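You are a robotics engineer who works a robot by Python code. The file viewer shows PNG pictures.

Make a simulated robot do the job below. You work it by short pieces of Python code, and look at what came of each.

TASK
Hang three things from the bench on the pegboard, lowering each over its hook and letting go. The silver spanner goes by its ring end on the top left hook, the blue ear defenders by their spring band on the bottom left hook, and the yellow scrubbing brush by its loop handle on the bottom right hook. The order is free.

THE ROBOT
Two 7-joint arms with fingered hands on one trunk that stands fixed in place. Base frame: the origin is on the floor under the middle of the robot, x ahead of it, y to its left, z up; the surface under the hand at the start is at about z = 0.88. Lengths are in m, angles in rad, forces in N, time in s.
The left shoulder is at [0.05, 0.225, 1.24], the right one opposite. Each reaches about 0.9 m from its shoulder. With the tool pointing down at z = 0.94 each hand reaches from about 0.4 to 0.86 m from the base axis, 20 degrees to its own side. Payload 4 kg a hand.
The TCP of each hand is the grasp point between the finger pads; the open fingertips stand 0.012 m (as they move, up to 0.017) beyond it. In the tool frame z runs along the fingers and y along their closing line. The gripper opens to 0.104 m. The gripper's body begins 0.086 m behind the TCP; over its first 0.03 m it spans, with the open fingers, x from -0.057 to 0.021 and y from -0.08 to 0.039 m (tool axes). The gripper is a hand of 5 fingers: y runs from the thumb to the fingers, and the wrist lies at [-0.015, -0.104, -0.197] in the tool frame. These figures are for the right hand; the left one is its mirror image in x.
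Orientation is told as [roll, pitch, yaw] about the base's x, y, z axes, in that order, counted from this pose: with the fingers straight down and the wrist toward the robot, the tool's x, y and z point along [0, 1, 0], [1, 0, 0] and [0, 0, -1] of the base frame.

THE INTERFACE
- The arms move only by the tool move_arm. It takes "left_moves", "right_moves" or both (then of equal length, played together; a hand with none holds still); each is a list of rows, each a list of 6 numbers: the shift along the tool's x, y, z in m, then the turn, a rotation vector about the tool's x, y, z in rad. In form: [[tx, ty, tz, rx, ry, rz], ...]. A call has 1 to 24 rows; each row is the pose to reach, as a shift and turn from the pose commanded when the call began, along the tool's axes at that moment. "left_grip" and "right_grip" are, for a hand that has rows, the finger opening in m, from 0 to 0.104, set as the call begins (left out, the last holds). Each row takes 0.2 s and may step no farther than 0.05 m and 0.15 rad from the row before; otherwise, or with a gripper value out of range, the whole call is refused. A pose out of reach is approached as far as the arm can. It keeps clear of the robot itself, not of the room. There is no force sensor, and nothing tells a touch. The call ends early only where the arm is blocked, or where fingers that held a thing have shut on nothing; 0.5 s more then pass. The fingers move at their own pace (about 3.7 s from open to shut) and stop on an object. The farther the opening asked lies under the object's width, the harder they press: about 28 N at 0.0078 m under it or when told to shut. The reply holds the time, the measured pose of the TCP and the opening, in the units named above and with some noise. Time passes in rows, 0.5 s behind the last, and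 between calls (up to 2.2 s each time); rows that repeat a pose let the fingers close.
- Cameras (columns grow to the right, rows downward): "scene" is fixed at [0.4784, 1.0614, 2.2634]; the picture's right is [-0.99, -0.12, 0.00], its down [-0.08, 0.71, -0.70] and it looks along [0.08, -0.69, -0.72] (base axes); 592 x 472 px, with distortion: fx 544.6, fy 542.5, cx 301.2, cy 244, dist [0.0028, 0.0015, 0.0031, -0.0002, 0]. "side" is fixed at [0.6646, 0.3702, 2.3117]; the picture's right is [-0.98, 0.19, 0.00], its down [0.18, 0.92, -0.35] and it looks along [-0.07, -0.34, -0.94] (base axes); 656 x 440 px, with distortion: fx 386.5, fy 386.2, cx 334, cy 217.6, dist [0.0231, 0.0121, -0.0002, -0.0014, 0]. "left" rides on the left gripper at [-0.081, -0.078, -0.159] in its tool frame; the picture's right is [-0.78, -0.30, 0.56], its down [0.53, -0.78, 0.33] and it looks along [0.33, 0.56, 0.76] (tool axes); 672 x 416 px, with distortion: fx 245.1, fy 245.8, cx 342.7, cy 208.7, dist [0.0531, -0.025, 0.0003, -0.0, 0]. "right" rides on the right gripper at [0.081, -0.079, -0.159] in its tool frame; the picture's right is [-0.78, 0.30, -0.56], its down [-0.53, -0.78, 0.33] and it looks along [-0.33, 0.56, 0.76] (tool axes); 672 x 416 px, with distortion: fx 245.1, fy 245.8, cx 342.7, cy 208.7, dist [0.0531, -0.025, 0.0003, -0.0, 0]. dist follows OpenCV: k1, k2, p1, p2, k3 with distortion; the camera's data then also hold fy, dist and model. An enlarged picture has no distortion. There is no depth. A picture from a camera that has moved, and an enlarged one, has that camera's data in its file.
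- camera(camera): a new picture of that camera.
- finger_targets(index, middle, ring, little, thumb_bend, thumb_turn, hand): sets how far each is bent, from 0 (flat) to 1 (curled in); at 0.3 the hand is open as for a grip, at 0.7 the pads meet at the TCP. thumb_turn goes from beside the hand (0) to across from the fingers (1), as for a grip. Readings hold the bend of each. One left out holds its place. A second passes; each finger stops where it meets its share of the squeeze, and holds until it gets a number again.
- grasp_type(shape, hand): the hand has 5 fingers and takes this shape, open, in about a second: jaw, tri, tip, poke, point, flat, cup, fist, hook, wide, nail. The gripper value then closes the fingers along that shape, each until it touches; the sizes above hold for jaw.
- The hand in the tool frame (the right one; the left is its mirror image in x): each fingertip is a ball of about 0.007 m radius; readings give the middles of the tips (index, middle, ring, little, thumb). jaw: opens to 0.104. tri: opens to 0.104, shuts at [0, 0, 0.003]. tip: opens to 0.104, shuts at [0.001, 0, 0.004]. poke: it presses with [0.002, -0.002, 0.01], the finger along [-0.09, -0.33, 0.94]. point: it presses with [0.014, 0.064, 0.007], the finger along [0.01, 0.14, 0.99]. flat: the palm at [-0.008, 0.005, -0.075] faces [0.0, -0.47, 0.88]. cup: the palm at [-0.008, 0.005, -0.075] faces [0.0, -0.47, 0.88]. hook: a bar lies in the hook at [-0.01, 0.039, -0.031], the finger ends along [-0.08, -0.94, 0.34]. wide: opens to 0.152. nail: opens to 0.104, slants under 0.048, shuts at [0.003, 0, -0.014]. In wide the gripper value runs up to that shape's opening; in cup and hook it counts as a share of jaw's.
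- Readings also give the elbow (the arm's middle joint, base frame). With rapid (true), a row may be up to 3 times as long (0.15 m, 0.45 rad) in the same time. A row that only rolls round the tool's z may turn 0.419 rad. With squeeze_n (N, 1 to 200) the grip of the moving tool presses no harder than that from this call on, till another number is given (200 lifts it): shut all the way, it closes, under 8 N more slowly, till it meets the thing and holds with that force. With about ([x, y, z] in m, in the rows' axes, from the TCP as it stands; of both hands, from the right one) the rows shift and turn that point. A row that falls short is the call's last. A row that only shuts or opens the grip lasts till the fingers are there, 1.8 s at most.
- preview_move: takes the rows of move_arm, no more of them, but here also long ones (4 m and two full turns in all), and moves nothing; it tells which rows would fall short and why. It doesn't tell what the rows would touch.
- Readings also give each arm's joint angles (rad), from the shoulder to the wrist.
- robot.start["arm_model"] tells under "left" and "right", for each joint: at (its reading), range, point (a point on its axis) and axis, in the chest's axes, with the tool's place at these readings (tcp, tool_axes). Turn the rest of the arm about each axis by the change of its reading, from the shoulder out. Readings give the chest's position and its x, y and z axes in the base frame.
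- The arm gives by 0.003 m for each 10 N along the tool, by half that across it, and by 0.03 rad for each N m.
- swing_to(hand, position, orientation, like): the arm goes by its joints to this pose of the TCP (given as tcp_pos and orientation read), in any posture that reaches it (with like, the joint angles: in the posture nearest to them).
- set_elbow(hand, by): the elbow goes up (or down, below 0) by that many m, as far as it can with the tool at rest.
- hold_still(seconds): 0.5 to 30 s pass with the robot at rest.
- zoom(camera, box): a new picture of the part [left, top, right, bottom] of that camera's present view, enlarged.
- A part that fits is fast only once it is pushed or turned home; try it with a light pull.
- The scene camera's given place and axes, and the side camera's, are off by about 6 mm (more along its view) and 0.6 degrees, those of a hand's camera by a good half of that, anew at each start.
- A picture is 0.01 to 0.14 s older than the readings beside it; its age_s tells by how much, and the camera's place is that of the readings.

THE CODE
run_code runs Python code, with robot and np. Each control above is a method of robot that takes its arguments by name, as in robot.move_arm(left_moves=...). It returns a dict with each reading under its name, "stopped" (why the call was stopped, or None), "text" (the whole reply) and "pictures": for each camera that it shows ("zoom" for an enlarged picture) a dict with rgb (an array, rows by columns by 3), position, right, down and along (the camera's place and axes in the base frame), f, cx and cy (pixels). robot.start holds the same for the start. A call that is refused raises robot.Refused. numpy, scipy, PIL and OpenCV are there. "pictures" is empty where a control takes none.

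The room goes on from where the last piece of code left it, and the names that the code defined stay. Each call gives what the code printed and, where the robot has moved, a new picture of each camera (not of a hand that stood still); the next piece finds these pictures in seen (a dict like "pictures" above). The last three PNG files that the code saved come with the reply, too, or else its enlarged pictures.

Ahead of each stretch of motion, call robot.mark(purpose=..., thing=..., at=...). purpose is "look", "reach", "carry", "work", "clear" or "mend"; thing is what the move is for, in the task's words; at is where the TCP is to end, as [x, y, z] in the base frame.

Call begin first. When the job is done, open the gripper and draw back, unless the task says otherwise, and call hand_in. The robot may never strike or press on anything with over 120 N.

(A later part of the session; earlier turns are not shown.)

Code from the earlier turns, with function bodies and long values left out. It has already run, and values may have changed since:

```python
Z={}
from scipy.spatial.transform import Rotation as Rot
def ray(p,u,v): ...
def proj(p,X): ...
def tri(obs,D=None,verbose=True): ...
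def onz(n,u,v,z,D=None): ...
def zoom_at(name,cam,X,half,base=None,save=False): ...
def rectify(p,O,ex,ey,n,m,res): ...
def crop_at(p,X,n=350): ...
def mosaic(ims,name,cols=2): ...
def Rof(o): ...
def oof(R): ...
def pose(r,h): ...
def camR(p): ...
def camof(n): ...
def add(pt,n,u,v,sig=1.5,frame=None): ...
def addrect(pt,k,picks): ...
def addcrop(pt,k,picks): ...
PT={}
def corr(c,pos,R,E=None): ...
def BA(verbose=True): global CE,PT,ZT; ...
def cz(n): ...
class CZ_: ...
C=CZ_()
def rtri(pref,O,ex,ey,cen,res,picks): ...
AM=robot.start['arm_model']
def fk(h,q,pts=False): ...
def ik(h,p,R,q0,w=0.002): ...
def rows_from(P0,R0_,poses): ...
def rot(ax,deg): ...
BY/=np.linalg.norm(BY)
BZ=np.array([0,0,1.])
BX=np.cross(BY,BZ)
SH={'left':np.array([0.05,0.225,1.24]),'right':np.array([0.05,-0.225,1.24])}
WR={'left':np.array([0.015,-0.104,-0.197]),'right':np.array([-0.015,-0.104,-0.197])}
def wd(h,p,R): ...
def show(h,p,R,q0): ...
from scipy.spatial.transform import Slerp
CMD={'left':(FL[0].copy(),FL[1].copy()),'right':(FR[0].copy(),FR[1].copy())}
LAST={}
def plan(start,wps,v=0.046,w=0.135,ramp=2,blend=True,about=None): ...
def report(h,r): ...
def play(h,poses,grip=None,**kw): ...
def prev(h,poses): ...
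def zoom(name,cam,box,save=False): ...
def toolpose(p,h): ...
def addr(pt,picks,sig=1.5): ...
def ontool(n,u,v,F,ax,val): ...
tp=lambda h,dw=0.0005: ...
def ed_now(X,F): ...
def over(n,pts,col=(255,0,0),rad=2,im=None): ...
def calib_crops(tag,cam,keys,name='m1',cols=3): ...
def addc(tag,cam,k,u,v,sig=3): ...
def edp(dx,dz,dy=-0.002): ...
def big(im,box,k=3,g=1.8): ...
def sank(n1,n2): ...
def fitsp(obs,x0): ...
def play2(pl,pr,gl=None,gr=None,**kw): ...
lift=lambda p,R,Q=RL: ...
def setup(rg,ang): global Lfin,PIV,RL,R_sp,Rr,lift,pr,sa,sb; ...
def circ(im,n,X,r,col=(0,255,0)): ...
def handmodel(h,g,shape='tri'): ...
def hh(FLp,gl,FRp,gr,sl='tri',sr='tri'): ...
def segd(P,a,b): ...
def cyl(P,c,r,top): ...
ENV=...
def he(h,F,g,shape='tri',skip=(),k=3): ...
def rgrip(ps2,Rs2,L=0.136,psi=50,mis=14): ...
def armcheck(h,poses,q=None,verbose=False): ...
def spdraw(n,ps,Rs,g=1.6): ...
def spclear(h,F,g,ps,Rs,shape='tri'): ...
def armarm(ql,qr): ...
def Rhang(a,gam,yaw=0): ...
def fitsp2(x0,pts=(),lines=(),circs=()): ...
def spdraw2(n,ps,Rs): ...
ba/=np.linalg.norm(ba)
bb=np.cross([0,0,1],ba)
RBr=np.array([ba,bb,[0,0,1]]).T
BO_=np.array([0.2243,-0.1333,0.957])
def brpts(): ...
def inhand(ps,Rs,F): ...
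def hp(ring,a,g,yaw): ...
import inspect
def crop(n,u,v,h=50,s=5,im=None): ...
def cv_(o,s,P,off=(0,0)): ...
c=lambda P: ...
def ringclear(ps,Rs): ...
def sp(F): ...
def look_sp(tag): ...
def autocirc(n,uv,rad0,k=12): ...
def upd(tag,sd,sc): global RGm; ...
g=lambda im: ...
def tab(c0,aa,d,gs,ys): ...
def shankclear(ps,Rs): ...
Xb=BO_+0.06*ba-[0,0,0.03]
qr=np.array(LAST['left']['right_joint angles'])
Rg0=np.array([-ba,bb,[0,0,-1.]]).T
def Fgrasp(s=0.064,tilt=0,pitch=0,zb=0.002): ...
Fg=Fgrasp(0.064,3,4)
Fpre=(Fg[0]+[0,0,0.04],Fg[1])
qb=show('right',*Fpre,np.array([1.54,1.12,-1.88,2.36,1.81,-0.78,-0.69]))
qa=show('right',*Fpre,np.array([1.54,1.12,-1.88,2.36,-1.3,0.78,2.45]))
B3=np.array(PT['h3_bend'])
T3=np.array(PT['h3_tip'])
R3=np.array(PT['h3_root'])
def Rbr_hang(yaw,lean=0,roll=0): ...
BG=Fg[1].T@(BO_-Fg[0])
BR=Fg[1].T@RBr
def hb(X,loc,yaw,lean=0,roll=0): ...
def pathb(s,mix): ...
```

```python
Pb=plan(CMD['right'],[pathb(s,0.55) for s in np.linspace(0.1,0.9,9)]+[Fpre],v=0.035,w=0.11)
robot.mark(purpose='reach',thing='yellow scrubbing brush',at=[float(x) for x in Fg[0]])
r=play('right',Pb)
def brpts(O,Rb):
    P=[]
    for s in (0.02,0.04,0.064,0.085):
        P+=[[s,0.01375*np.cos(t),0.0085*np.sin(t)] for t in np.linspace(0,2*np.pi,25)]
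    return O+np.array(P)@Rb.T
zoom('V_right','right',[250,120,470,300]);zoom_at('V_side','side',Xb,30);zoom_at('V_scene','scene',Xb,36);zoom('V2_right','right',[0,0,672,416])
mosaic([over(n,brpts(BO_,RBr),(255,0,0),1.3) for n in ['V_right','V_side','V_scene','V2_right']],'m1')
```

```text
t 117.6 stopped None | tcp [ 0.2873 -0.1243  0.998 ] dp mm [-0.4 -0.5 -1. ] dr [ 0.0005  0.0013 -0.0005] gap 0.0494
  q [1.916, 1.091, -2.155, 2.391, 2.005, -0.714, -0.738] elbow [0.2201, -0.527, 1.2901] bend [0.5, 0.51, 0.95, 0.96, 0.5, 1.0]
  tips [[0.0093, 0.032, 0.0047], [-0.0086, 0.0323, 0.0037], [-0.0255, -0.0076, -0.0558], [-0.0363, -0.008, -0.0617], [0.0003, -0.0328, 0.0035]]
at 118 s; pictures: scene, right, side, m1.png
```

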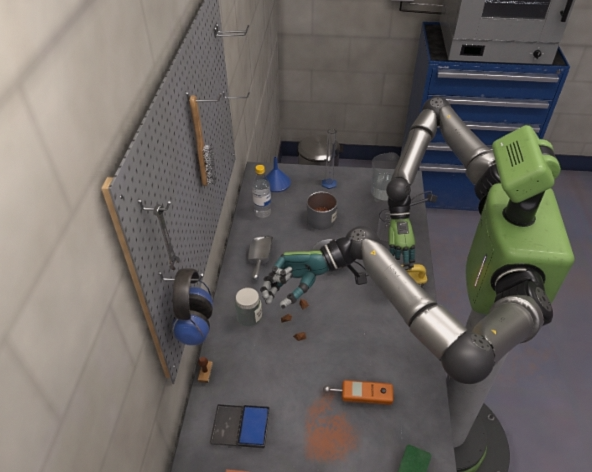

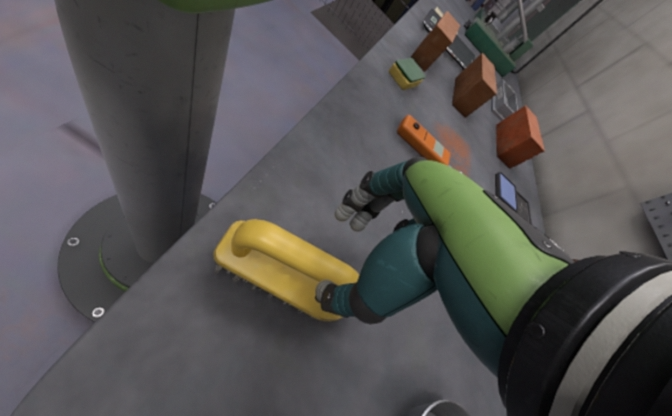

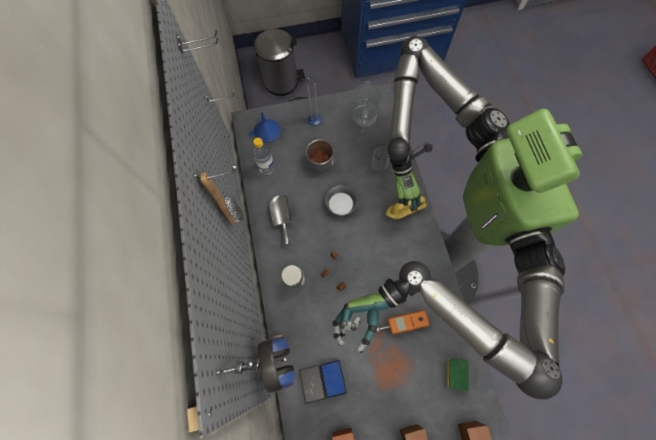

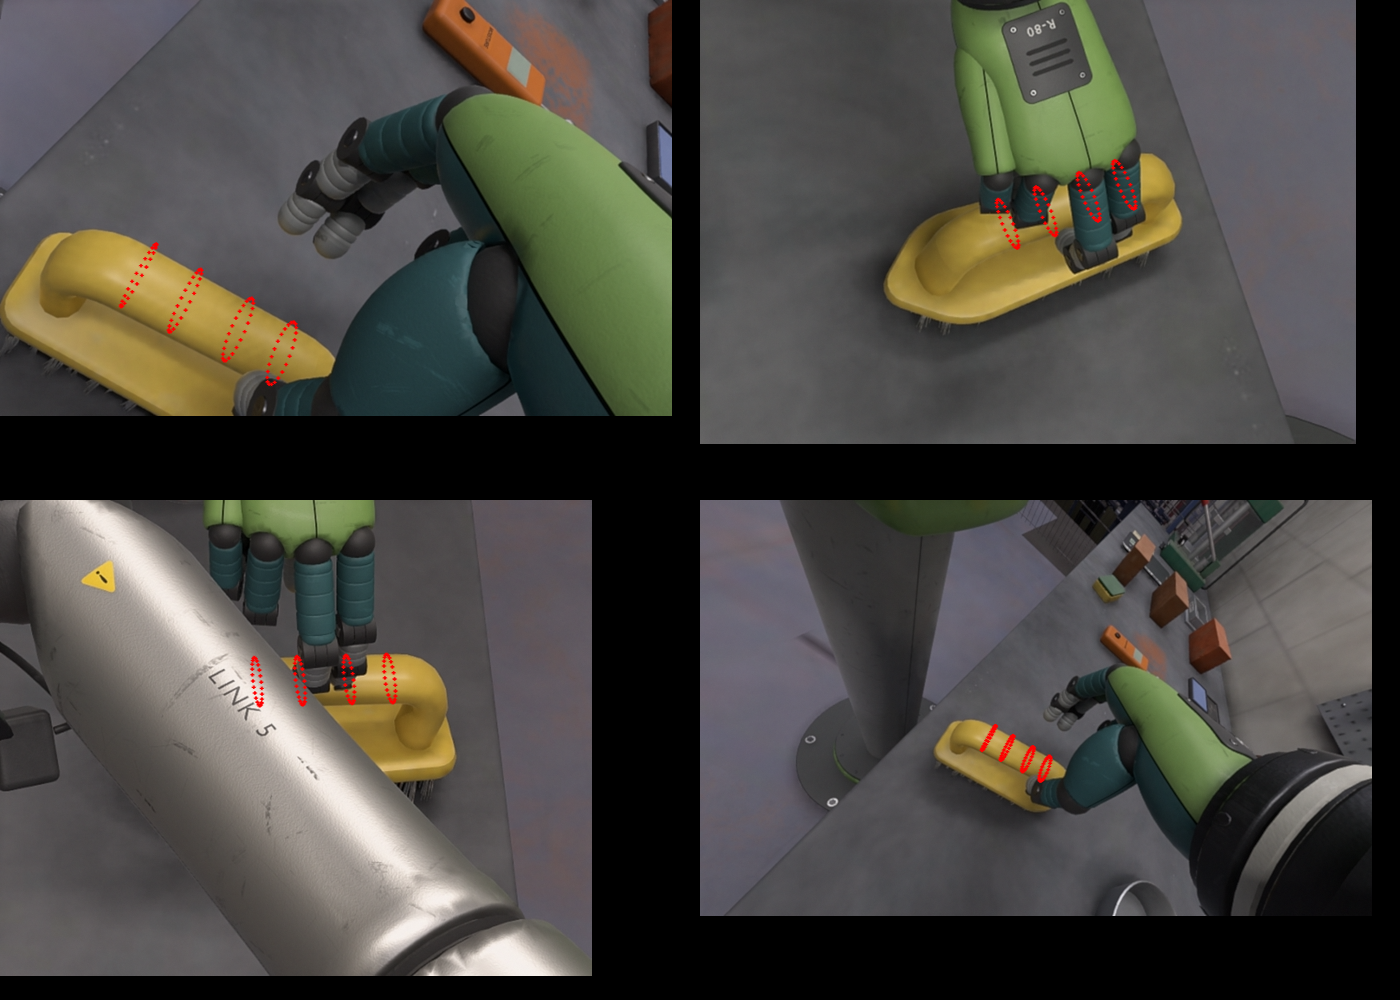

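```python
r=play('right',plan(CMD['right'],[Fg],v=0.02,ramp=1),grip=0.04)
zoom('W0_right','right',[220,150,400,300])
r=play('right',[Fg],grip=0.0,squeeze_n=16)
zoom('W_right','right',[220,150,400,300]);zoom_at('W_side','side',Xb,30);zoom_at('W_scene','scene',Xb,36)
mosaic([over(n,brpts(BO_,RBr),(255,0,0),1.0) for n in ['W0_right','W_right','W_side','W_scene']],'m1')
```

```text
t 118.8 stopped None | tcp [ 0.2874 -0.1241  0.958 ] dp mm [-0.3 -0.3 -1. ] dr [-0.0024 -0.0002  0.0004] gap 0.0405
  q [1.777, 1.068, -2.155, 2.353, 1.892, -0.658, -0.742] elbow [0.2341, -0.5244, 1.2679] bend [0.54, 0.55, 0.95, 0.96, 0.53, 1.0]
  tips [[0.009, 0.0279, 0.0041], [-0.0091, 0.0276, 0.0035], [-0.0253, -0.0065, -0.0552], [-0.0374, -0.0075, -0.0621], [-0.0008, -0.0275, 0.003]]
t 120.5 stopped None | tcp [ 0.2875 -0.1239  0.9583] dp mm [-0.2 -0.1 -0.7] dr [-0.0021 -0.0021  0.0003] gap 0.0203
  q [1.777, 1.068, -2.155, 2.354, 1.892, -0.658, -0.742] elbow [0.2341, -0.5244, 1.2679] bend [0.63, 0.63, 0.98, 0.99, 0.61, 1.0]
  tips [[0.0077, 0.0164, 0.0035], [-0.009, 0.0167, 0.0047], [-0.0255, -0.0071, -0.0601], [-0.0356, -0.0085, -0.0656], [0.0001, -0.0198, 0.0034]]
at 121 s; pictures: scene, right, side, m1.png
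```

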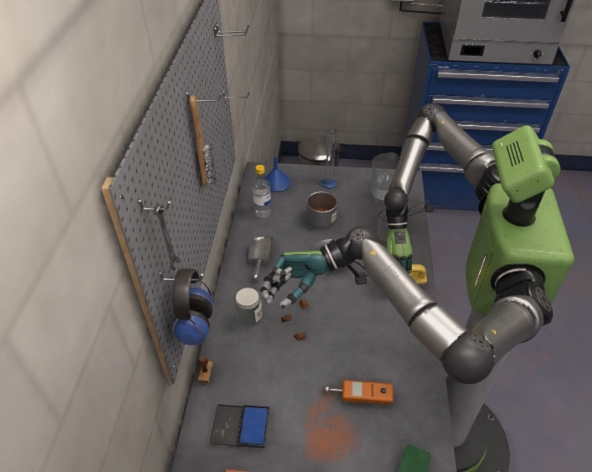

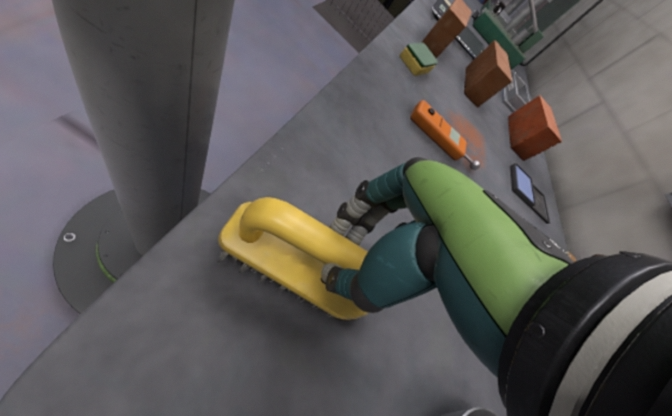

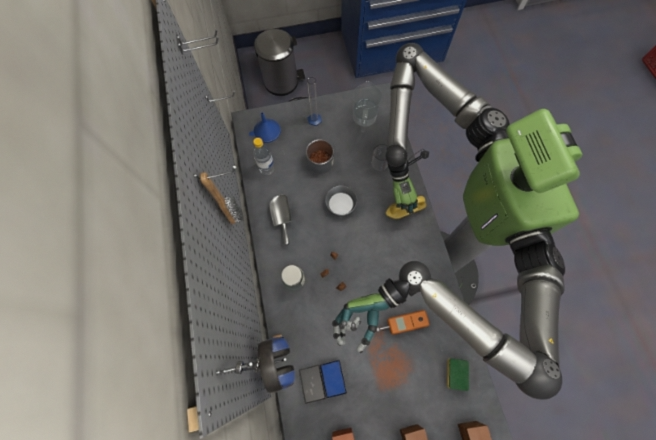

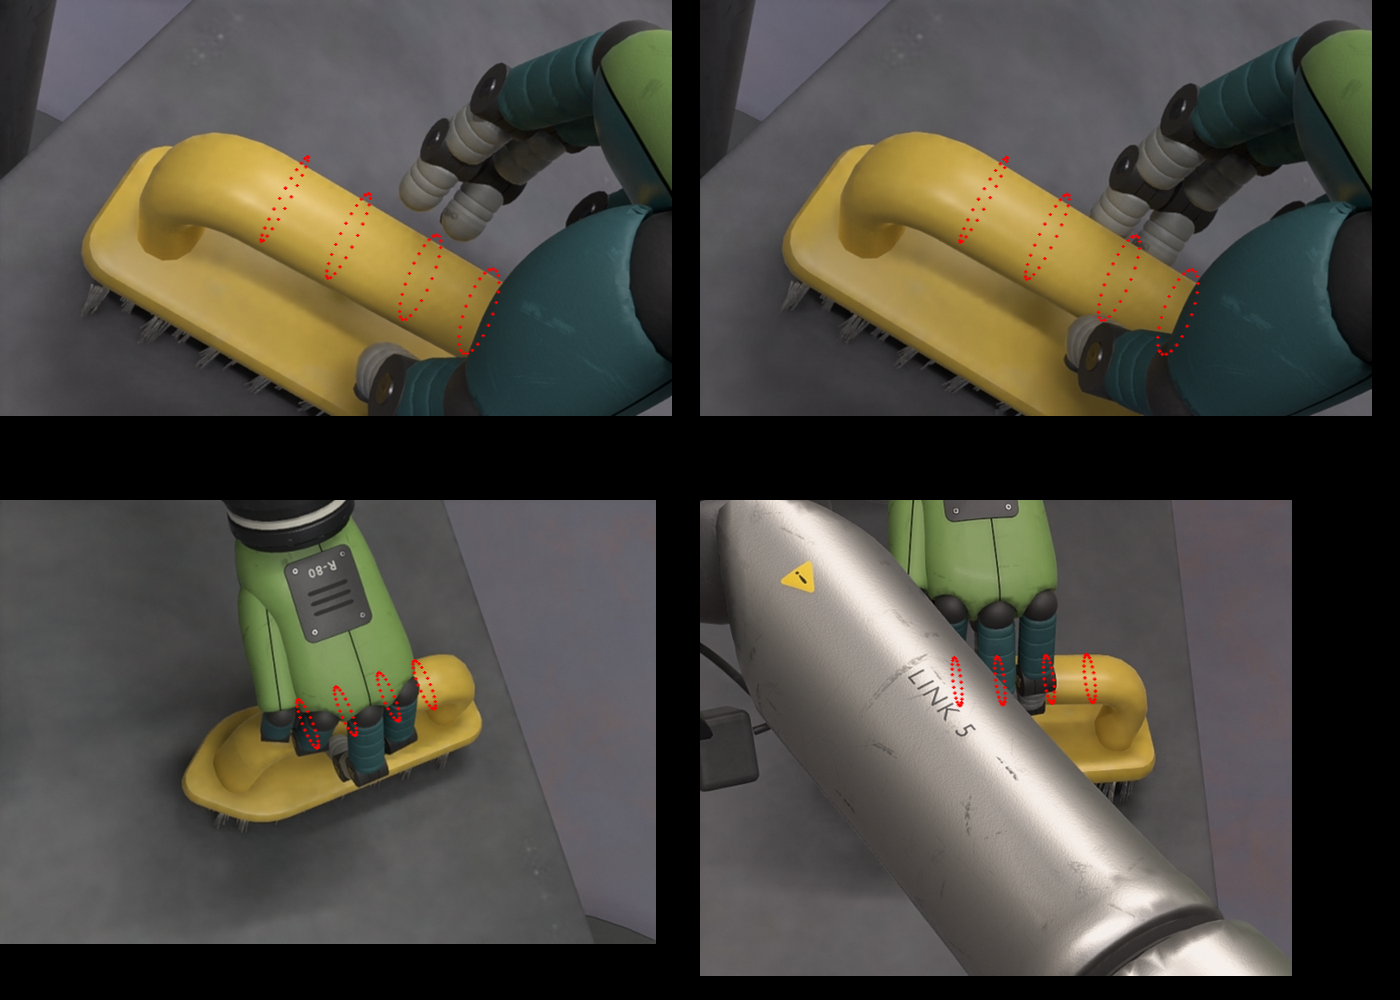

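```python
F=CMD['right']
BG=F[1].T@(BO_-F[0]);BR=F[1].T@RBr
BOX=np.array([[s,y,z] for s in(-0.014,0.06,0.125) for y in(-0.028,0.028) for z in(-0.078,-0.042)]+[[0.152,0,-0.045]])
def brp(f): return f[0]+f[1]@BG,f[1]@BR
Rv=lambda yaw:Rbr_hang(yaw)@BR.T
Fm=(np.array([0.60,-0.09,1.14]),Rv(82))
Rh_=Slerp([0,1],Rot.from_matrix([F[1],Fm[1]]))
W6=[(F[0]+[0.008,0.001,0.03],F[1]),(np.array([0.43,-0.095,1.05]),Rh_(0.45).as_matrix()),Fm]
P6=plan(F,W6,v=0.036,w=0.12,ramp=3)
print(len(P6))
for f in P6:
    O,Rb=brp(f);A=O+BOX@Rb.T;print(np.round(f[0],3),round(wd('right',*f),3),'low',round(A[:,2].min()-ZT,3),'bowl',round(ENV['bowl'](A).min(),3),he('right',f,0.022,k=1,skip=('brush',)),hh(CMD['left'],0.034,f,0.022)[0])
armcheck('right',P6,verbose=True)
pv=robot.preview_move(right_moves=rows_from(*CMD['right'],P6))['text'];print(pv)
```

```text
18
[ 0.289 -0.124  0.967] 0.297 low 0.008 bowl 0.115 [(75, 'table', 'th_tip')] 405.1
[ 0.293 -0.123  0.984] 0.297 low 0.024 bowl 0.112 [(91, 'table', 'th_tip')] 394.4
[ 0.303 -0.121  0.998] 0.29 low 0.034 bowl 0.104 [(106, 'table', 'th_tip')] 383.7
[ 0.32  -0.117  1.011] 0.281 low 0.039 bowl 0.085 [(112, 'trunk', 'cam')] 371.6
[ 0.341 -0.112  1.02 ] 0.278 low 0.041 bowl 0.072 [(110, 'trunk', 'cam')] 359.3
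[ 0.365 -0.106  1.028] 0.278 low 0.044 bowl 0.068 [(112, 'trunk', 'cam')] 347.4
[ 0.389 -0.101  1.035] 0.28 low 0.047 bowl 0.074 [(117, 'trunk', 'cam')] 336.8
[ 0.413 -0.097  1.043] 0.283 low 0.052 bowl 0.066 [(124, 'trunk', 'cam')] 328.0
[ 0.435 -0.095  1.053] 0.285 low 0.06 bowl 0.061 [(132, 'bowl', 'th_tip')] 321.3
[ 0.457 -0.094  1.063] 0.287 low 0.071 bowl 0.045 [(136, 'bowl', 'th_tip')] 315.7
[ 0.479 -0.093  1.074] 0.292 low 0.084 bowl 0.045 [(144, 'bowl', 'th_tip')] 311.0
[ 0.5   -0.092  1.086] 0.298 low 0.098 bowl 0.057 [(154, 'bowl', 'th_tip')] 307.3
[ 0.522 -0.091  1.097] 0.307 low 0.114 bowl 0.074 [(151, 'beaker', 'cam')] 304.5
[ 0.544 -0.091  1.109] 0.319 low 0.132 bowl 0.096 [(148, 'beaker', 'cam')] 302.7
[ 0.567 -0.09   1.121] 0.333 low 0.151 bowl 0.119 [(149, 'beaker', 'cam')] 302.2
[ 0.583 -0.09   1.131] 0.345 low 0.167 bowl 0.136 [(138, 'bowl', 'cam')] 302.7
[ 0.594 -0.09   1.137] 0.354 low 0.177 bowl 0.148 [(129, 'bowl', 'cam')] 303.4
[ 0.6  -0.09  1.14] 0.359 low 0.183 bowl 0.155 [(125, 'bowl', 'cam')] 303.9
right arm clearance [(113, 'trunk'), (131, 'jug'), (153, 'beaker'), (180, 'brush')] q end [ 1.42  0.91 -1.62  2.15 -0.21 -0.65  0.12] limit margin [1.02 1.31 0.42 0.09 0.9  1.3  2.26] max step 0.18 elbow [ 0.277  -0.4896  1.2033]
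[[ 1.79  1.08 -2.14  2.36  1.92 -0.68 -0.74]
 [ 1.83  1.08 -2.11  2.36  1.96 -0.71 -0.74]
 [ 1.87  1.09 -2.1   2.38  1.92 -0.71 -0.7 ]
 [ 1.91  1.09 -2.09  2.41  1.81 -0.67 -0.63]
 [ 1.94  1.08 -2.08  2.42  1.68 -0.63 -0.55]
 [ 1.95  1.06 -2.07  2.42  1.53 -0.6  -0.45]
 [ 1.93  1.04 -2.05  2.41  1.35 -0.58 -0.35]
 [ 1.9   1.03 -2.01  2.41  1.17 -0.58 -0.26]
 [ 1.86  1.02 -1.97  2.4   0.99 -0.6  -0.18]
 [ 1.81  1.02 -1.92  2.39  0.83 -0.61 -0.12]
 [ 1.75  1.01 -1.88  2.38  0.66 -0.63 -0.07]
 [ 1.69  1.01 -1.83  2.36  0.5  -0.65 -0.02]
 [ 1.63  0.99 -1.79  2.33  0.35 -0.66  0.01]
 [ 1.57  0.97 -1.74  2.29  0.19 -0.67  0.04]
 [ 1.51  0.95 -1.7   2.24  0.03 -0.67  0.07]
 [ 1.46  0.93 -1.66  2.2  -0.09 -0.66  0.1 ]
 [ 1.43  0.92 -1.64  2.17 -0.17 -0.66  0.11]
 [ 1.42  0.91 -1.62  2.15 -0.21 -0.65  0.12]]
every row is in reach
right fingertips at the last pose, as now bent (base frame): [[0.604, -0.074, 1.132], [0.605, -0.074, 1.149], [0.542, -0.094, 1.169], [0.536, -0.095, 1.18], [0.602, -0.11, 1.14]]
at 121 s; pictures: scene, side
```

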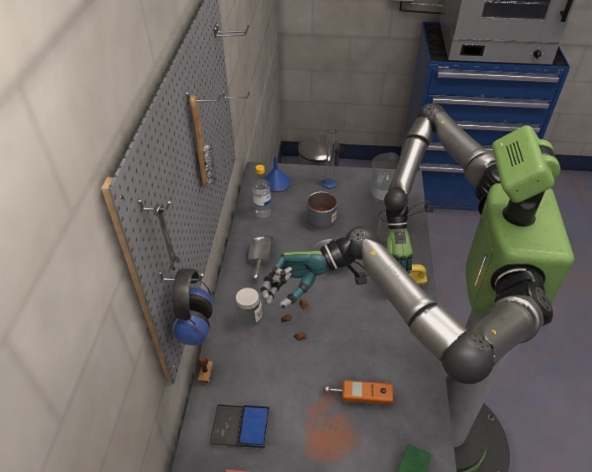

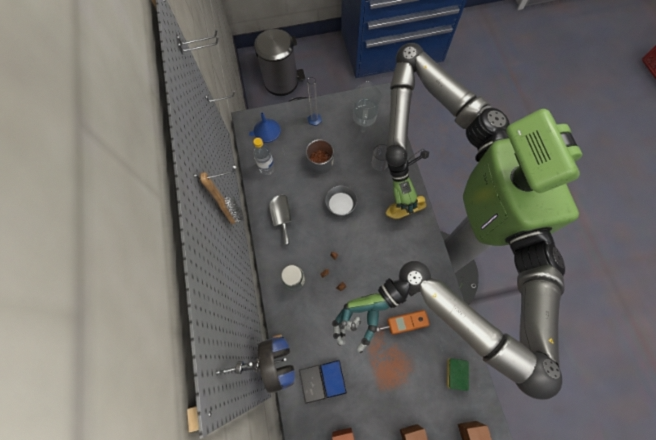

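```python
Fm1=P6[10]
P6a=plan(F,[W6[0],W6[1],Fm1],v=0.036,w=0.12,ramp=2)
Fhang=hb(B3+0.022*BX,np.array([0.11,0,-0.03]),12)
robot.mark(purpose='carry',thing='yellow scrubbing brush',at=[float(x) for x in Fhang[0]])
r=play('right',P6a)
def look_br(tag):
    O,Rb=brp(CMD['right']);X=O+Rb@[0.07,0,-0.02]
    zoom(tag+'_right','right',[220,150,400,300]);zoom_at(tag+'_side','side',X,36);zoom_at(tag+'_scene','scene',X,42)
    mosaic([Z['W_right']['rgb']]+[over(n,brpts(O,Rb),(255,0,0),1.0) for n in [tag+'_right',tag+'_side',tag+'_scene']],'m1')
look_br('X')
```

```text
t 123.1 stopped None | tcp [ 0.4789 -0.0905  1.0754] dp mm [0.3 2.2 1.1] dr [-0.0013  0.0035 -0.0009] gap 0.0197
  q [1.799, 0.998, -1.923, 2.375, 0.651, -0.621, -0.028] elbow [0.2508, -0.5095, 1.2796] bend [0.64, 0.63, 1.0, 1.0, 0.61, 1.0]
  tips [[0.0077, 0.0164, 0.0035], [-0.009, 0.0167, 0.0047], [-0.0256, -0.0042, -0.0655], [-0.0371, -0.0057, -0.0697], [0.0012, -0.0199, 0.0024]]
at 123 s; pictures: scene, right, side, m1.png
```

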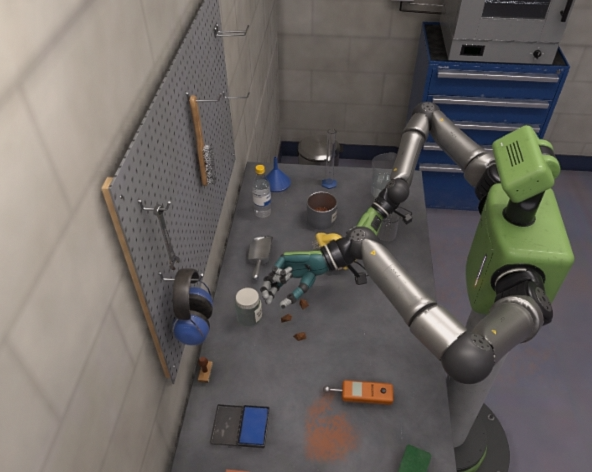

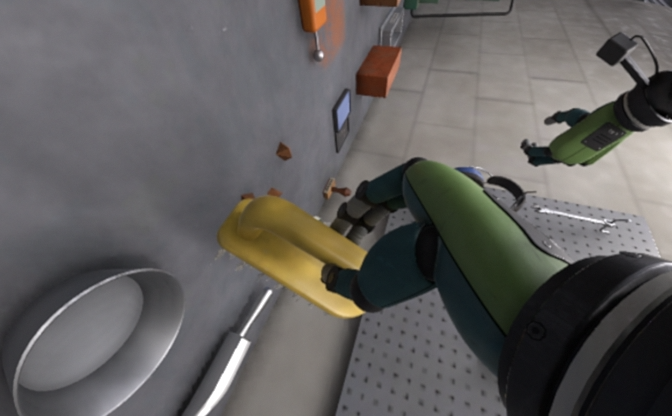

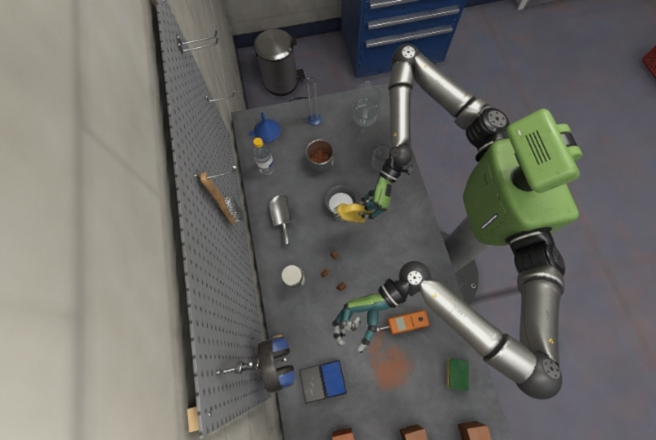

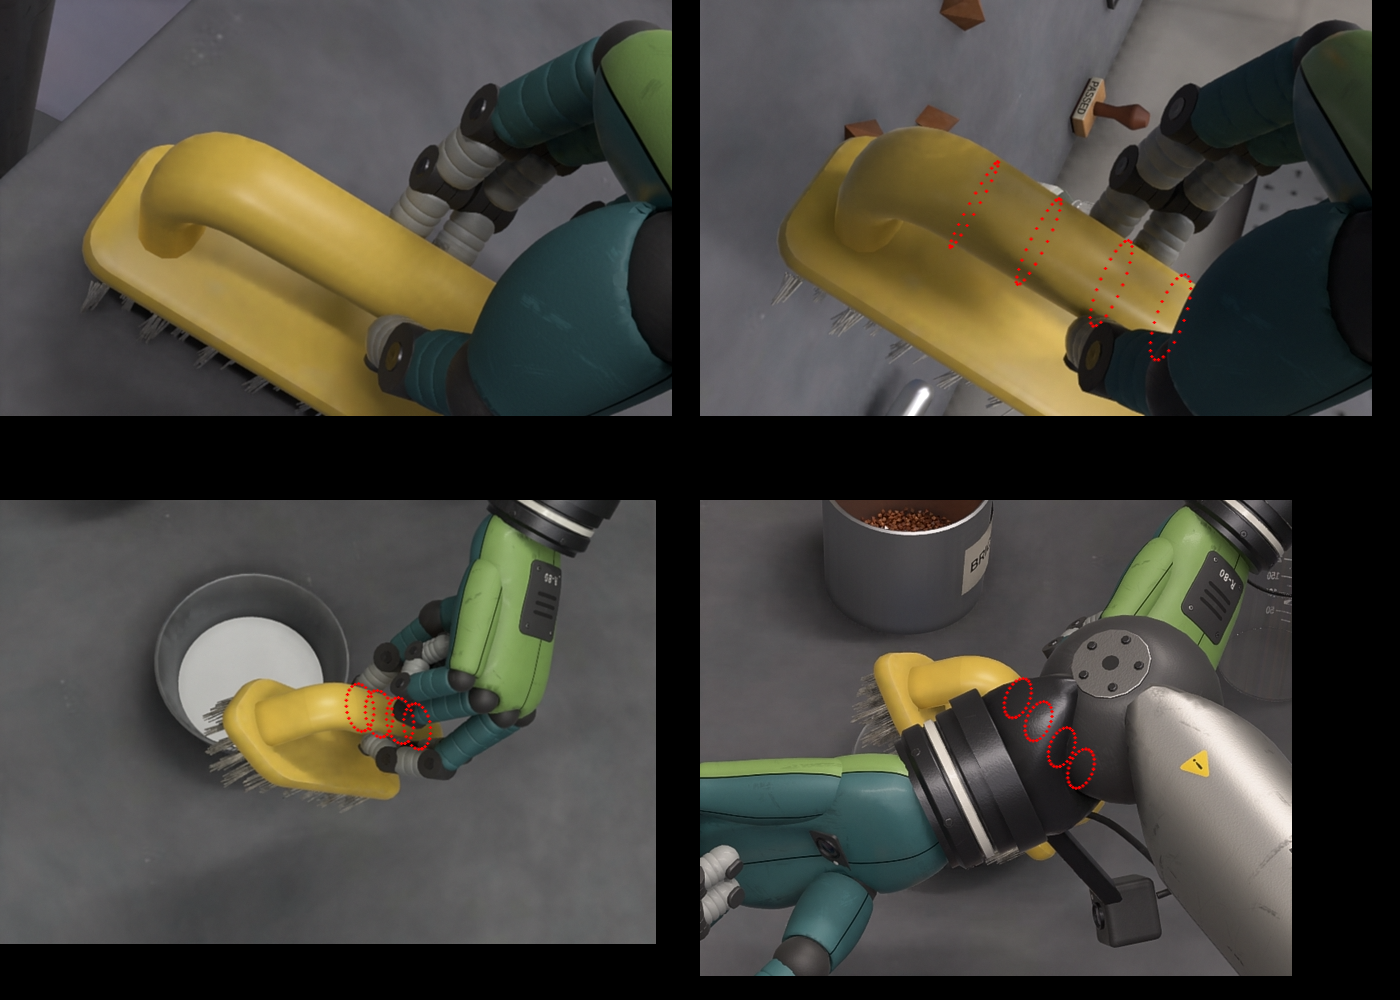

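```python
Fph=hb(T3-0.052*BX,np.array([0.096,0,-0.026]),12)
W7=[(np.array([0.63,-0.16,1.20]),Slerp([0,1],Rot.from_matrix([Fm1[1],Fph[1]]))(0.45).as_matrix()),Fph]
P7=plan(CMD['right'],W7,v=0.04,w=0.12,ramp=3)
print(len(P7),Fph[0])
for f in P7:
    O,Rb=brp(f);A=O+BOX@Rb.T;print(np.round(f[0],3),round(wd('right',*f),3),sorted((round(float(g_(A).min()),3),k) for k,g_ in ENV.items() if k!='brush')[:2],'xmax',round(A[:,0].max(),3),he('right',f,0.022,k=1,skip=('brush',)),hh(CMD['left'],0.034,f,0.022)[0])
armcheck('right',P7,verbose=True)
pv=robot.preview_move(right_moves=rows_from(*CMD['right'],P7))['text'];print(pv)
```

```text
16 [ 0.7499 -0.3624  1.3679]
[ 0.486 -0.094  1.08 ] 0.295 [(0.049, 'bowl'), (0.09, 'table')] xmax 0.588 [(148, 'bowl', 'th_tip')] 308.8
[ 0.502 -0.098  1.091] 0.303 [(0.059, 'bowl'), (0.101, 'table')] xmax 0.604 [(158, 'bowl', 'th_tip')] 304.5
[ 0.525 -0.104  1.108] 0.316 [(0.078, 'bowl'), (0.119, 'table')] xmax 0.628 [(172, 'bowl', 'idx_tip')] 300.4
[ 0.555 -0.116  1.131] 0.334 [(0.103, 'bowl'), (0.143, 'table')] xmax 0.658 [(192, 'bowl', 'idx_tip')] 300.3
[ 0.582 -0.129  1.154] 0.354 [(0.129, 'bowl'), (0.167, 'table')] xmax 0.685 [(214, 'bowl', 'idx_tip')] 306.2
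[ 0.608 -0.144  1.177] 0.375 [(0.157, 'bowl'), (0.175, 'board')] xmax 0.708 [(237, 'bowl', 'idx_tip')] 310.0
[ 0.63 -0.16  1.2 ] 0.395 [(0.157, 'board'), (0.179, 'tin')] xmax 0.727 [(228, 'board', 'mid_tip')] 301.2
[ 0.652 -0.18   1.225] 0.418 [(0.141, 'board'), (0.175, 'bottle')] xmax 0.744 [(205, 'board', 'mid_tip')] 294.0
[ 0.672 -0.203  1.249] 0.441 [(0.127, 'board'), (0.152, 'bottle')] xmax 0.759 [(185, 'board', 'mid_tip')] 292.5
[ 0.691 -0.228  1.272] 0.464 [(0.116, 'board'), (0.137, 'bottle')] xmax 0.771 [(166, 'board', 'mid')] 296.5
[ 0.707 -0.256  1.294] 0.487 [(0.107, 'board'), (0.129, 'bottle')] xmax 0.781 [(149, 'board', 'mid')] 305.4
[ 0.722 -0.285  1.316] 0.51 [(0.101, 'board'), (0.135, 'bottle')] xmax 0.788 [(133, 'board', 'mid')] 318.9
[ 0.735 -0.315  1.337] 0.532 [(0.097, 'board'), (0.154, 'bottle')] xmax 0.793 [(118, 'board', 'mid')] 336.3
[ 0.743 -0.338  1.353] 0.549 [(0.096, 'board'), (0.172, 'bottle')] xmax 0.796 [(108, 'board', 'mid')] 351.6
[ 0.748 -0.354  1.363] 0.56 [(0.096, 'board'), (0.184, 'bottle')] xmax 0.796 [(102, 'board', 'mid')] 362.7
[ 0.75  -0.362  1.368] 0.565 [(0.096, 'board'), (0.19, 'bottle')] xmax 0.797 [(100, 'board', 'mid')] 368.5
right arm clearance [(86, 'trunk'), (206, 'jug'), (214, 'beaker'), (222, 'brush')] q end [ 2.06  0.57 -1.93  1.3   0.48 -1.3  -0.01] limit margin [0.91 0.97 0.64 0.15 2.21 0.7  2.91] max step 0.1 elbow [ 0.3231 -0.3966  1.3773]
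[[ 1.8   0.99 -1.91  2.37  0.64 -0.64 -0.02]
 [ 1.82  0.97 -1.9   2.34  0.65 -0.69  0.01]
 [ 1.85  0.93 -1.88  2.3   0.65 -0.77  0.03]
 [ 1.88  0.88 -1.86  2.24  0.65 -0.86  0.06]
 [ 1.91  0.84 -1.85  2.17  0.65 -0.95  0.08]
 [ 1.94  0.79 -1.84  2.1   0.65 -1.03  0.09]
 [ 1.96  0.75 -1.84  2.02  0.64 -1.11  0.1 ]
 [ 1.99  0.71 -1.84  1.94  0.63 -1.17  0.09]
 [ 2.01  0.68 -1.85  1.85  0.62 -1.22  0.08]
 [ 2.02  0.66 -1.86  1.76  0.6  -1.25  0.06]
 [ 2.04  0.64 -1.87  1.67  0.58 -1.28  0.05]
 [ 2.05  0.62 -1.89  1.57  0.55 -1.3   0.03]
 [ 2.06  0.6  -1.9   1.47  0.52 -1.3   0.01]
 [ 2.06  0.58 -1.92  1.39  0.5  -1.3   0.  ]
 [ 2.06  0.57 -1.92  1.33  0.49 -1.3  -0.01]
 [ 2.06  0.57 -1.93  1.3   0.48 -1.3  -0.01]]
every row is in reach
right fingertips at the last pose, as now bent (base frame): [[0.767, -0.361, 1.359], [0.767, -0.362, 1.376], [0.728, -0.302, 1.397], [0.725, -0.3, 1.409], [0.732, -0.371, 1.366]]
at 123 s; pictures: scene, side
```

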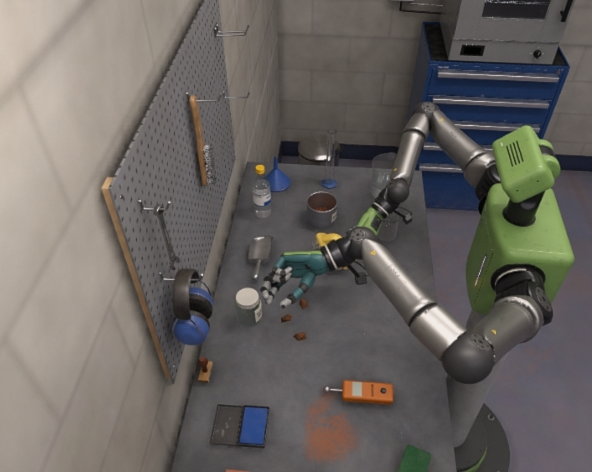

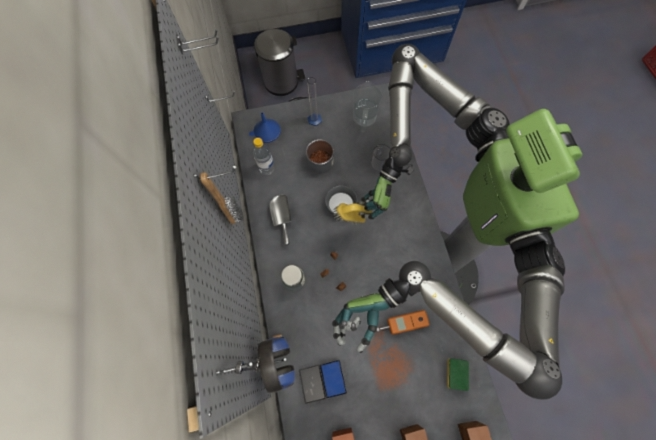

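```python
Fph=hb(T3-0.058*BX,np.array([0.096,0,-0.026]),12);W7[-1]=Fph
P7=plan(CMD['right'],W7,v=0.04,w=0.12,ramp=3)
r=play('right',P7)
look_br('Y')
```

```text
t 126.7 stopped None | tcp [ 0.743  -0.361   1.3672] dp mm [-0.9  1.6 -0.7] dr [-0.0016  0.0016  0.0015] gap 0.0194
  q [2.059, 0.579, -1.916, 1.337, 0.475, -1.319, -0.012] elbow [0.3206, -0.4002, 1.3739] bend [0.63, 0.63, 1.0, 1.0, 0.61, 1.0]
  tips [[0.0091, 0.0167, 0.004], [-0.009, 0.0167, 0.0047], [-0.0256, -0.0042, -0.0655], [-0.0371, -0.0057, -0.0697], [0.0012, -0.0199, 0.0024]]
at 127 s; pictures: scene, right, side, m1.png
```

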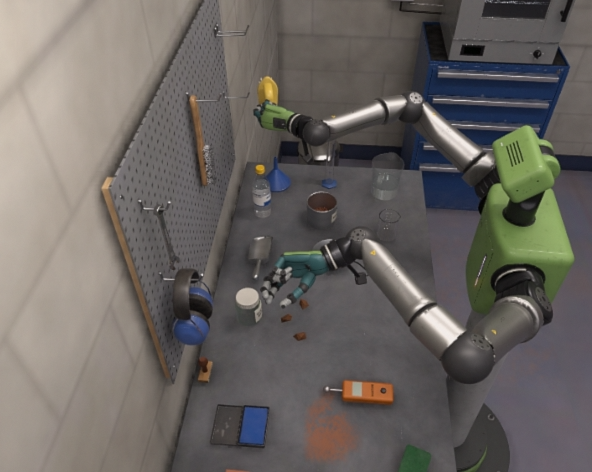

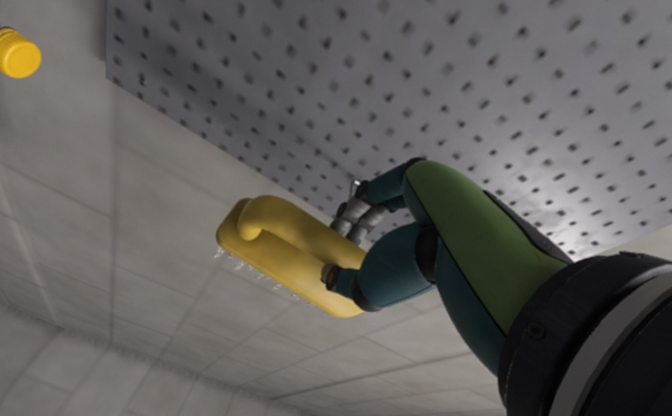

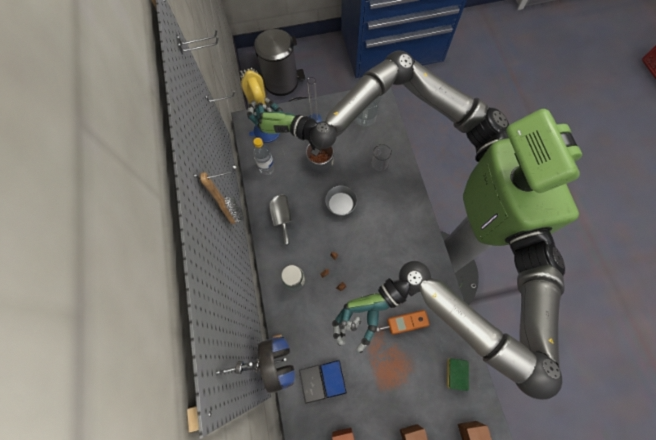

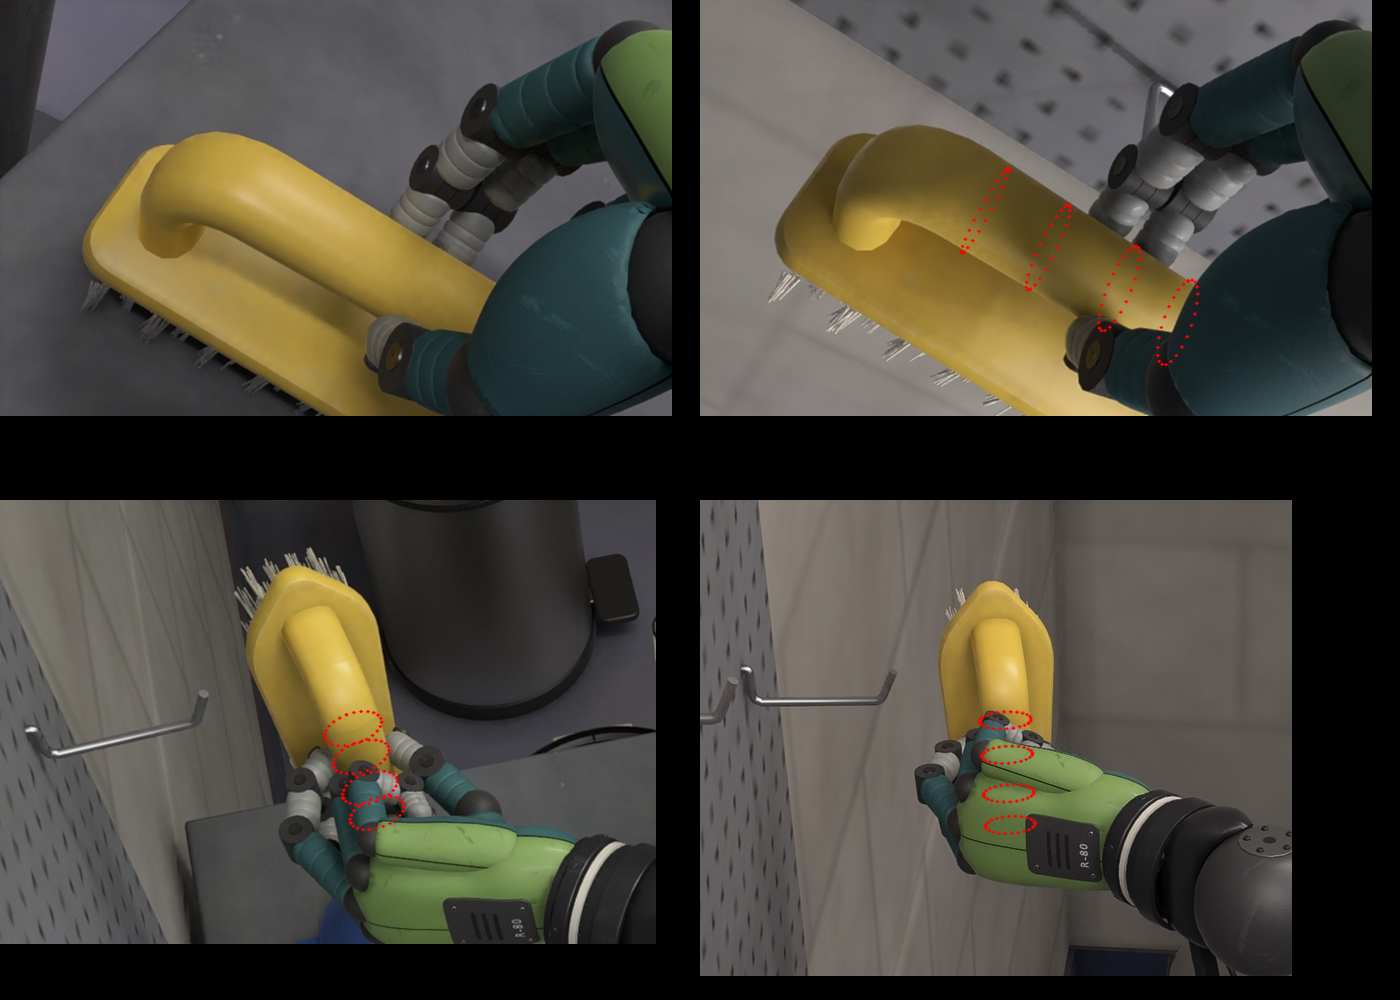

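```python
outl=[(428,46),(447,62),(454,100),(448,132),(296,367),(278,378),(255,377),(212,363),(202,345),(207,322),(328,110),(352,81),(385,62)]
PL=np.array([(onz('br_right',u,v,0.912,C)-BO_)@RBr for u,v in outl]);print(np.round(PL*1000,1))
from scipy.interpolate import CubicSpline
ctl=np.array([[0.08,0],[0.092,-0.0003],[0.103,-0.005],[0.113,-0.015],[0.121,-0.028],[0.1275,-0.042]])
cs=CubicSpline(np.arange(len(ctl)),ctl)
def tube(ts,m=24):
    P=[]
    for t in ts:
        c_=cs(t);d_=cs(t,1);d_/=np.linalg.norm(d_);nn=np.array([-d_[1],0,d_[0]])
        P+=[np.array([c_[0],0,c_[1]])+np.interp(t,[0,5],[0.01375,0.0125])*np.cos(u)*np.array([0,1,0])+0.0085*np.sin(u)*nn for u in np.linspace(0,2*np.pi,m,endpoint=False)]
    return np.array(P)
TB=tube([0,1,2,3,4,5])
PLd=np.vstack([np.linspace(PL[i],PL[(i+1)%len(PL)],max(2,int(np.linalg.norm(PL[i]-PL[(i+1)%len(PL)])/0.004))) for i in range(len(PL))])
def drawbr(n,O,Rb): return over(n,[T3,B3,R3],(0,0,255),2,over(n,O+PLd@Rb.T,(0,255,0),1,over(n,O+TB@Rb.T,(255,0,0),1)))
O,Rb=brp(CMD['right'])
zoom_at('Y2_side','side',T3-0.03*BX,24);zoom_at('Y2_scene','scene',T3-0.03*BX,26)
mosaic([drawbr('br_scene',BO_,RBr),drawbr('U_side',BO_,RBr),drawbr('Y2_side',O,Rb),drawbr('Y2_scene',O,Rb)],'m1')
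```

```text
[[143.9   4.1 -45. ]
 [140.5  -9.4 -45. ]
 [124.9 -23.7 -45. ]
 [109.6 -29.9 -45. ]
 [ -9.  -25.5 -45. ]
 [-15.5 -20.8 -45. ]
 [-18.  -10.9 -45. ]
 [-18.3  10.2 -45. ]
 [-13.   18.8 -45. ]
 [ -4.   22.8 -45. ]
 [ 97.4  30.3 -45. ]
 [114.   28.1 -45. ]
 [128.4  19.  -45. ]]
at 127 s; pictures: m1.png
```

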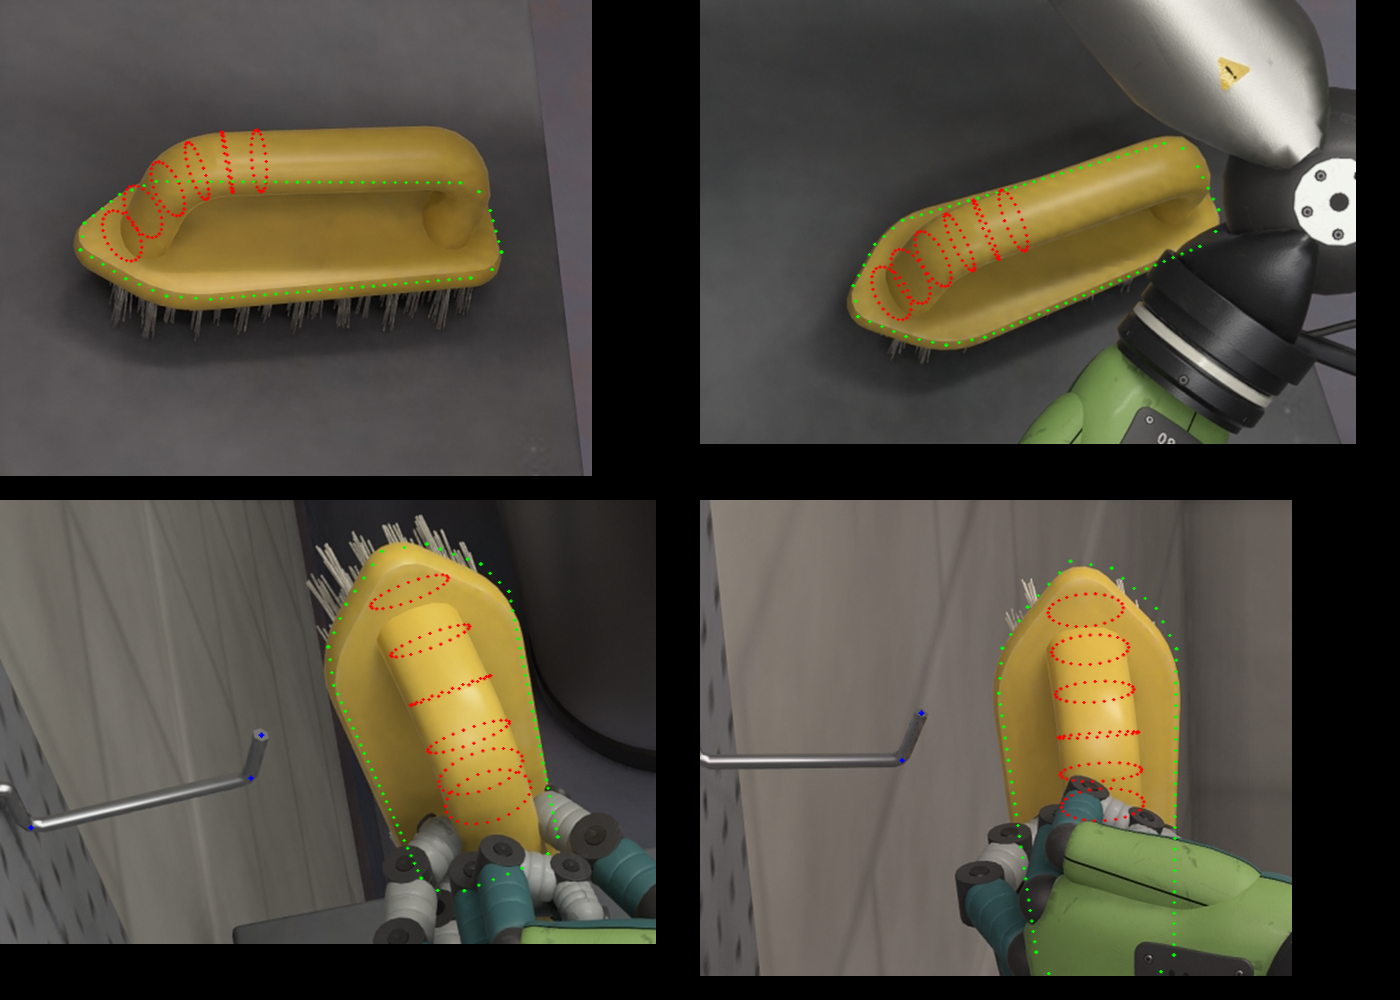

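```python
ctl=np.array([[0.08,0],[0.092,-0.0003],[0.102,-0.004],[0.111,-0.014],[0.116,-0.028],[0.118,-0.042]]);cs=CubicSpline(np.arange(len(ctl)),ctl);TB=tube([0,1,2,3,4,5])
CL=np.vstack([[[s,0,0] for s in np.arange(0,0.08,0.002)],[[x,0,z] for x,z in cs(np.linspace(0,5,50))]])
W3_=np.vstack([np.linspace(T3,B3,20),np.linspace(B3,R3,70)]);s3=(R3-B3)/np.linalg.norm(R3-B3)
def brclear(f):
    O,Rb=brp(f);A=(W3_-O)@Rb
    d1=np.linalg.norm(A[:,None]-CL[None],axis=2).min()-0.012-0.00225
    d2=np.hypot(np.maximum(np.abs(A[:,1])-0.03,0),np.maximum(A[:,2]+0.042,0)).min()-0.00225
    hm_=handmodel('right',0.022);d3=(np.linalg.norm((f[0]+hm_[1]@f[1].T)[:,None]-W3_[None],axis=2).min(1)-hm_[2]).min()-0.00225
    return np.round(np.array([d1,d2,d3])*1000,1)
W8=[hb(T3-0.03*BX,np.array([0.089,0,-0.025]),11),hb(T3+0.022*BX,np.array([0.089,0,-0.025]),10),hb(B3+0.021*s3,np.array([0.082,0,-0.026]),10),hb(B3+0.022*s3,np.array([0.101,0,-0.028]),10)]
P8=plan(CMD['right'],W8,v=0.014,w=0.1,ramp=2)
for f in P8: print(np.round(f[0],3),brclear(f),he('right',f,0.022,k=1),round(wd('right',*f),3))
pv=robot.preview_move(right_moves=rows_from(*CMD['right'],P8))['text'];print(pv)
if min(brclear(f).min() for f in P8[:-2])>4 and 'every row is in reach' in pv:
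    r=play('right',P8)
    O,Rb=brp(CMD['right'])
    zoom_at('Z_side','side',B3+0.02*BX,24);zoom_at('Z_scene','scene',B3+0.02*BX,26);zoom('Z_right','right',[220,150,400,300]);zoom('Z2_right','right',[280,220,400,320])
    mosaic([Z['Z_right']['rgb'],drawbr('Z2_right',O,Rb),drawbr('Z_side',O,Rb),drawbr('Z_scene',O,Rb)],'m1')
```

```text
[ 0.748 -0.363  1.369] [43.3 21.2 43. ] [(102, 'board', 'mid')] 0.564
[ 0.756 -0.363  1.372] [37.4 14.6 35.6] [(93, 'board', 'mid')] 0.574
[ 0.769 -0.362  1.375] [28.5  8.6 25.5] [(80, 'board', 'mid')] 0.588
[ 0.781 -0.362  1.375] [19.3  9.5 17.9] [(67, 'board', 'mid')] 0.601
[ 0.794 -0.362  1.375] [12.2  9.9 14.2] [(54, 'board', 'mid')] 0.614
[ 0.807 -0.362  1.375] [ 9.7 10.2 14.1] [(41, 'board', 'mid')] 0.627
[ 0.82  -0.361  1.375] [ 9.6 10.2 12. ] [(28, 'board', 'mid')] 0.64
[ 0.83  -0.359  1.369] [10.6  9.2 12.3] [(18, 'board', 'mid')] 0.649
[ 0.832 -0.358  1.357] [11.6  7.7 20.3] [(16, 'board', 'mid')] 0.648
[ 0.832 -0.357  1.348] [ 4.2  6.9 25.9] [(16, 'board', 'mid')] 0.646
[ 0.832 -0.357  1.344] [ 0.3  6.5 29. ] [(16, 'board', 'mid')] 0.645
every row is in reach
right fingertips at the last pose, as now bent (base frame): [[0.849, -0.355, 1.334], [0.849, -0.357, 1.352], [0.812, -0.296, 1.373], [0.809, -0.293, 1.385], [0.814, -0.364, 1.342]]
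t 129.4 stopped None | tcp [ 0.8318 -0.3548  1.3445] dp mm [-0.2  1.8  0.6] dr [-0.0002 -0.0032  0.0004] gap 0.0193
  q [1.899, 0.314, -1.902, 0.784, 0.475, -1.094, -0.059] elbow [0.3722, -0.3171, 1.344] bend [0.63, 0.63, 1.0, 1.0, 0.61, 1.0]
  tips [[0.0091, 0.0167, 0.004], [-0.009, 0.0167, 0.0047], [-0.0256, -0.0042, -0.0655], [-0.0371, -0.0057, -0.0697], [0.0001, -0.0202, 0.0024]]
at 129 s; pictures: scene, right, side, m1.png
```

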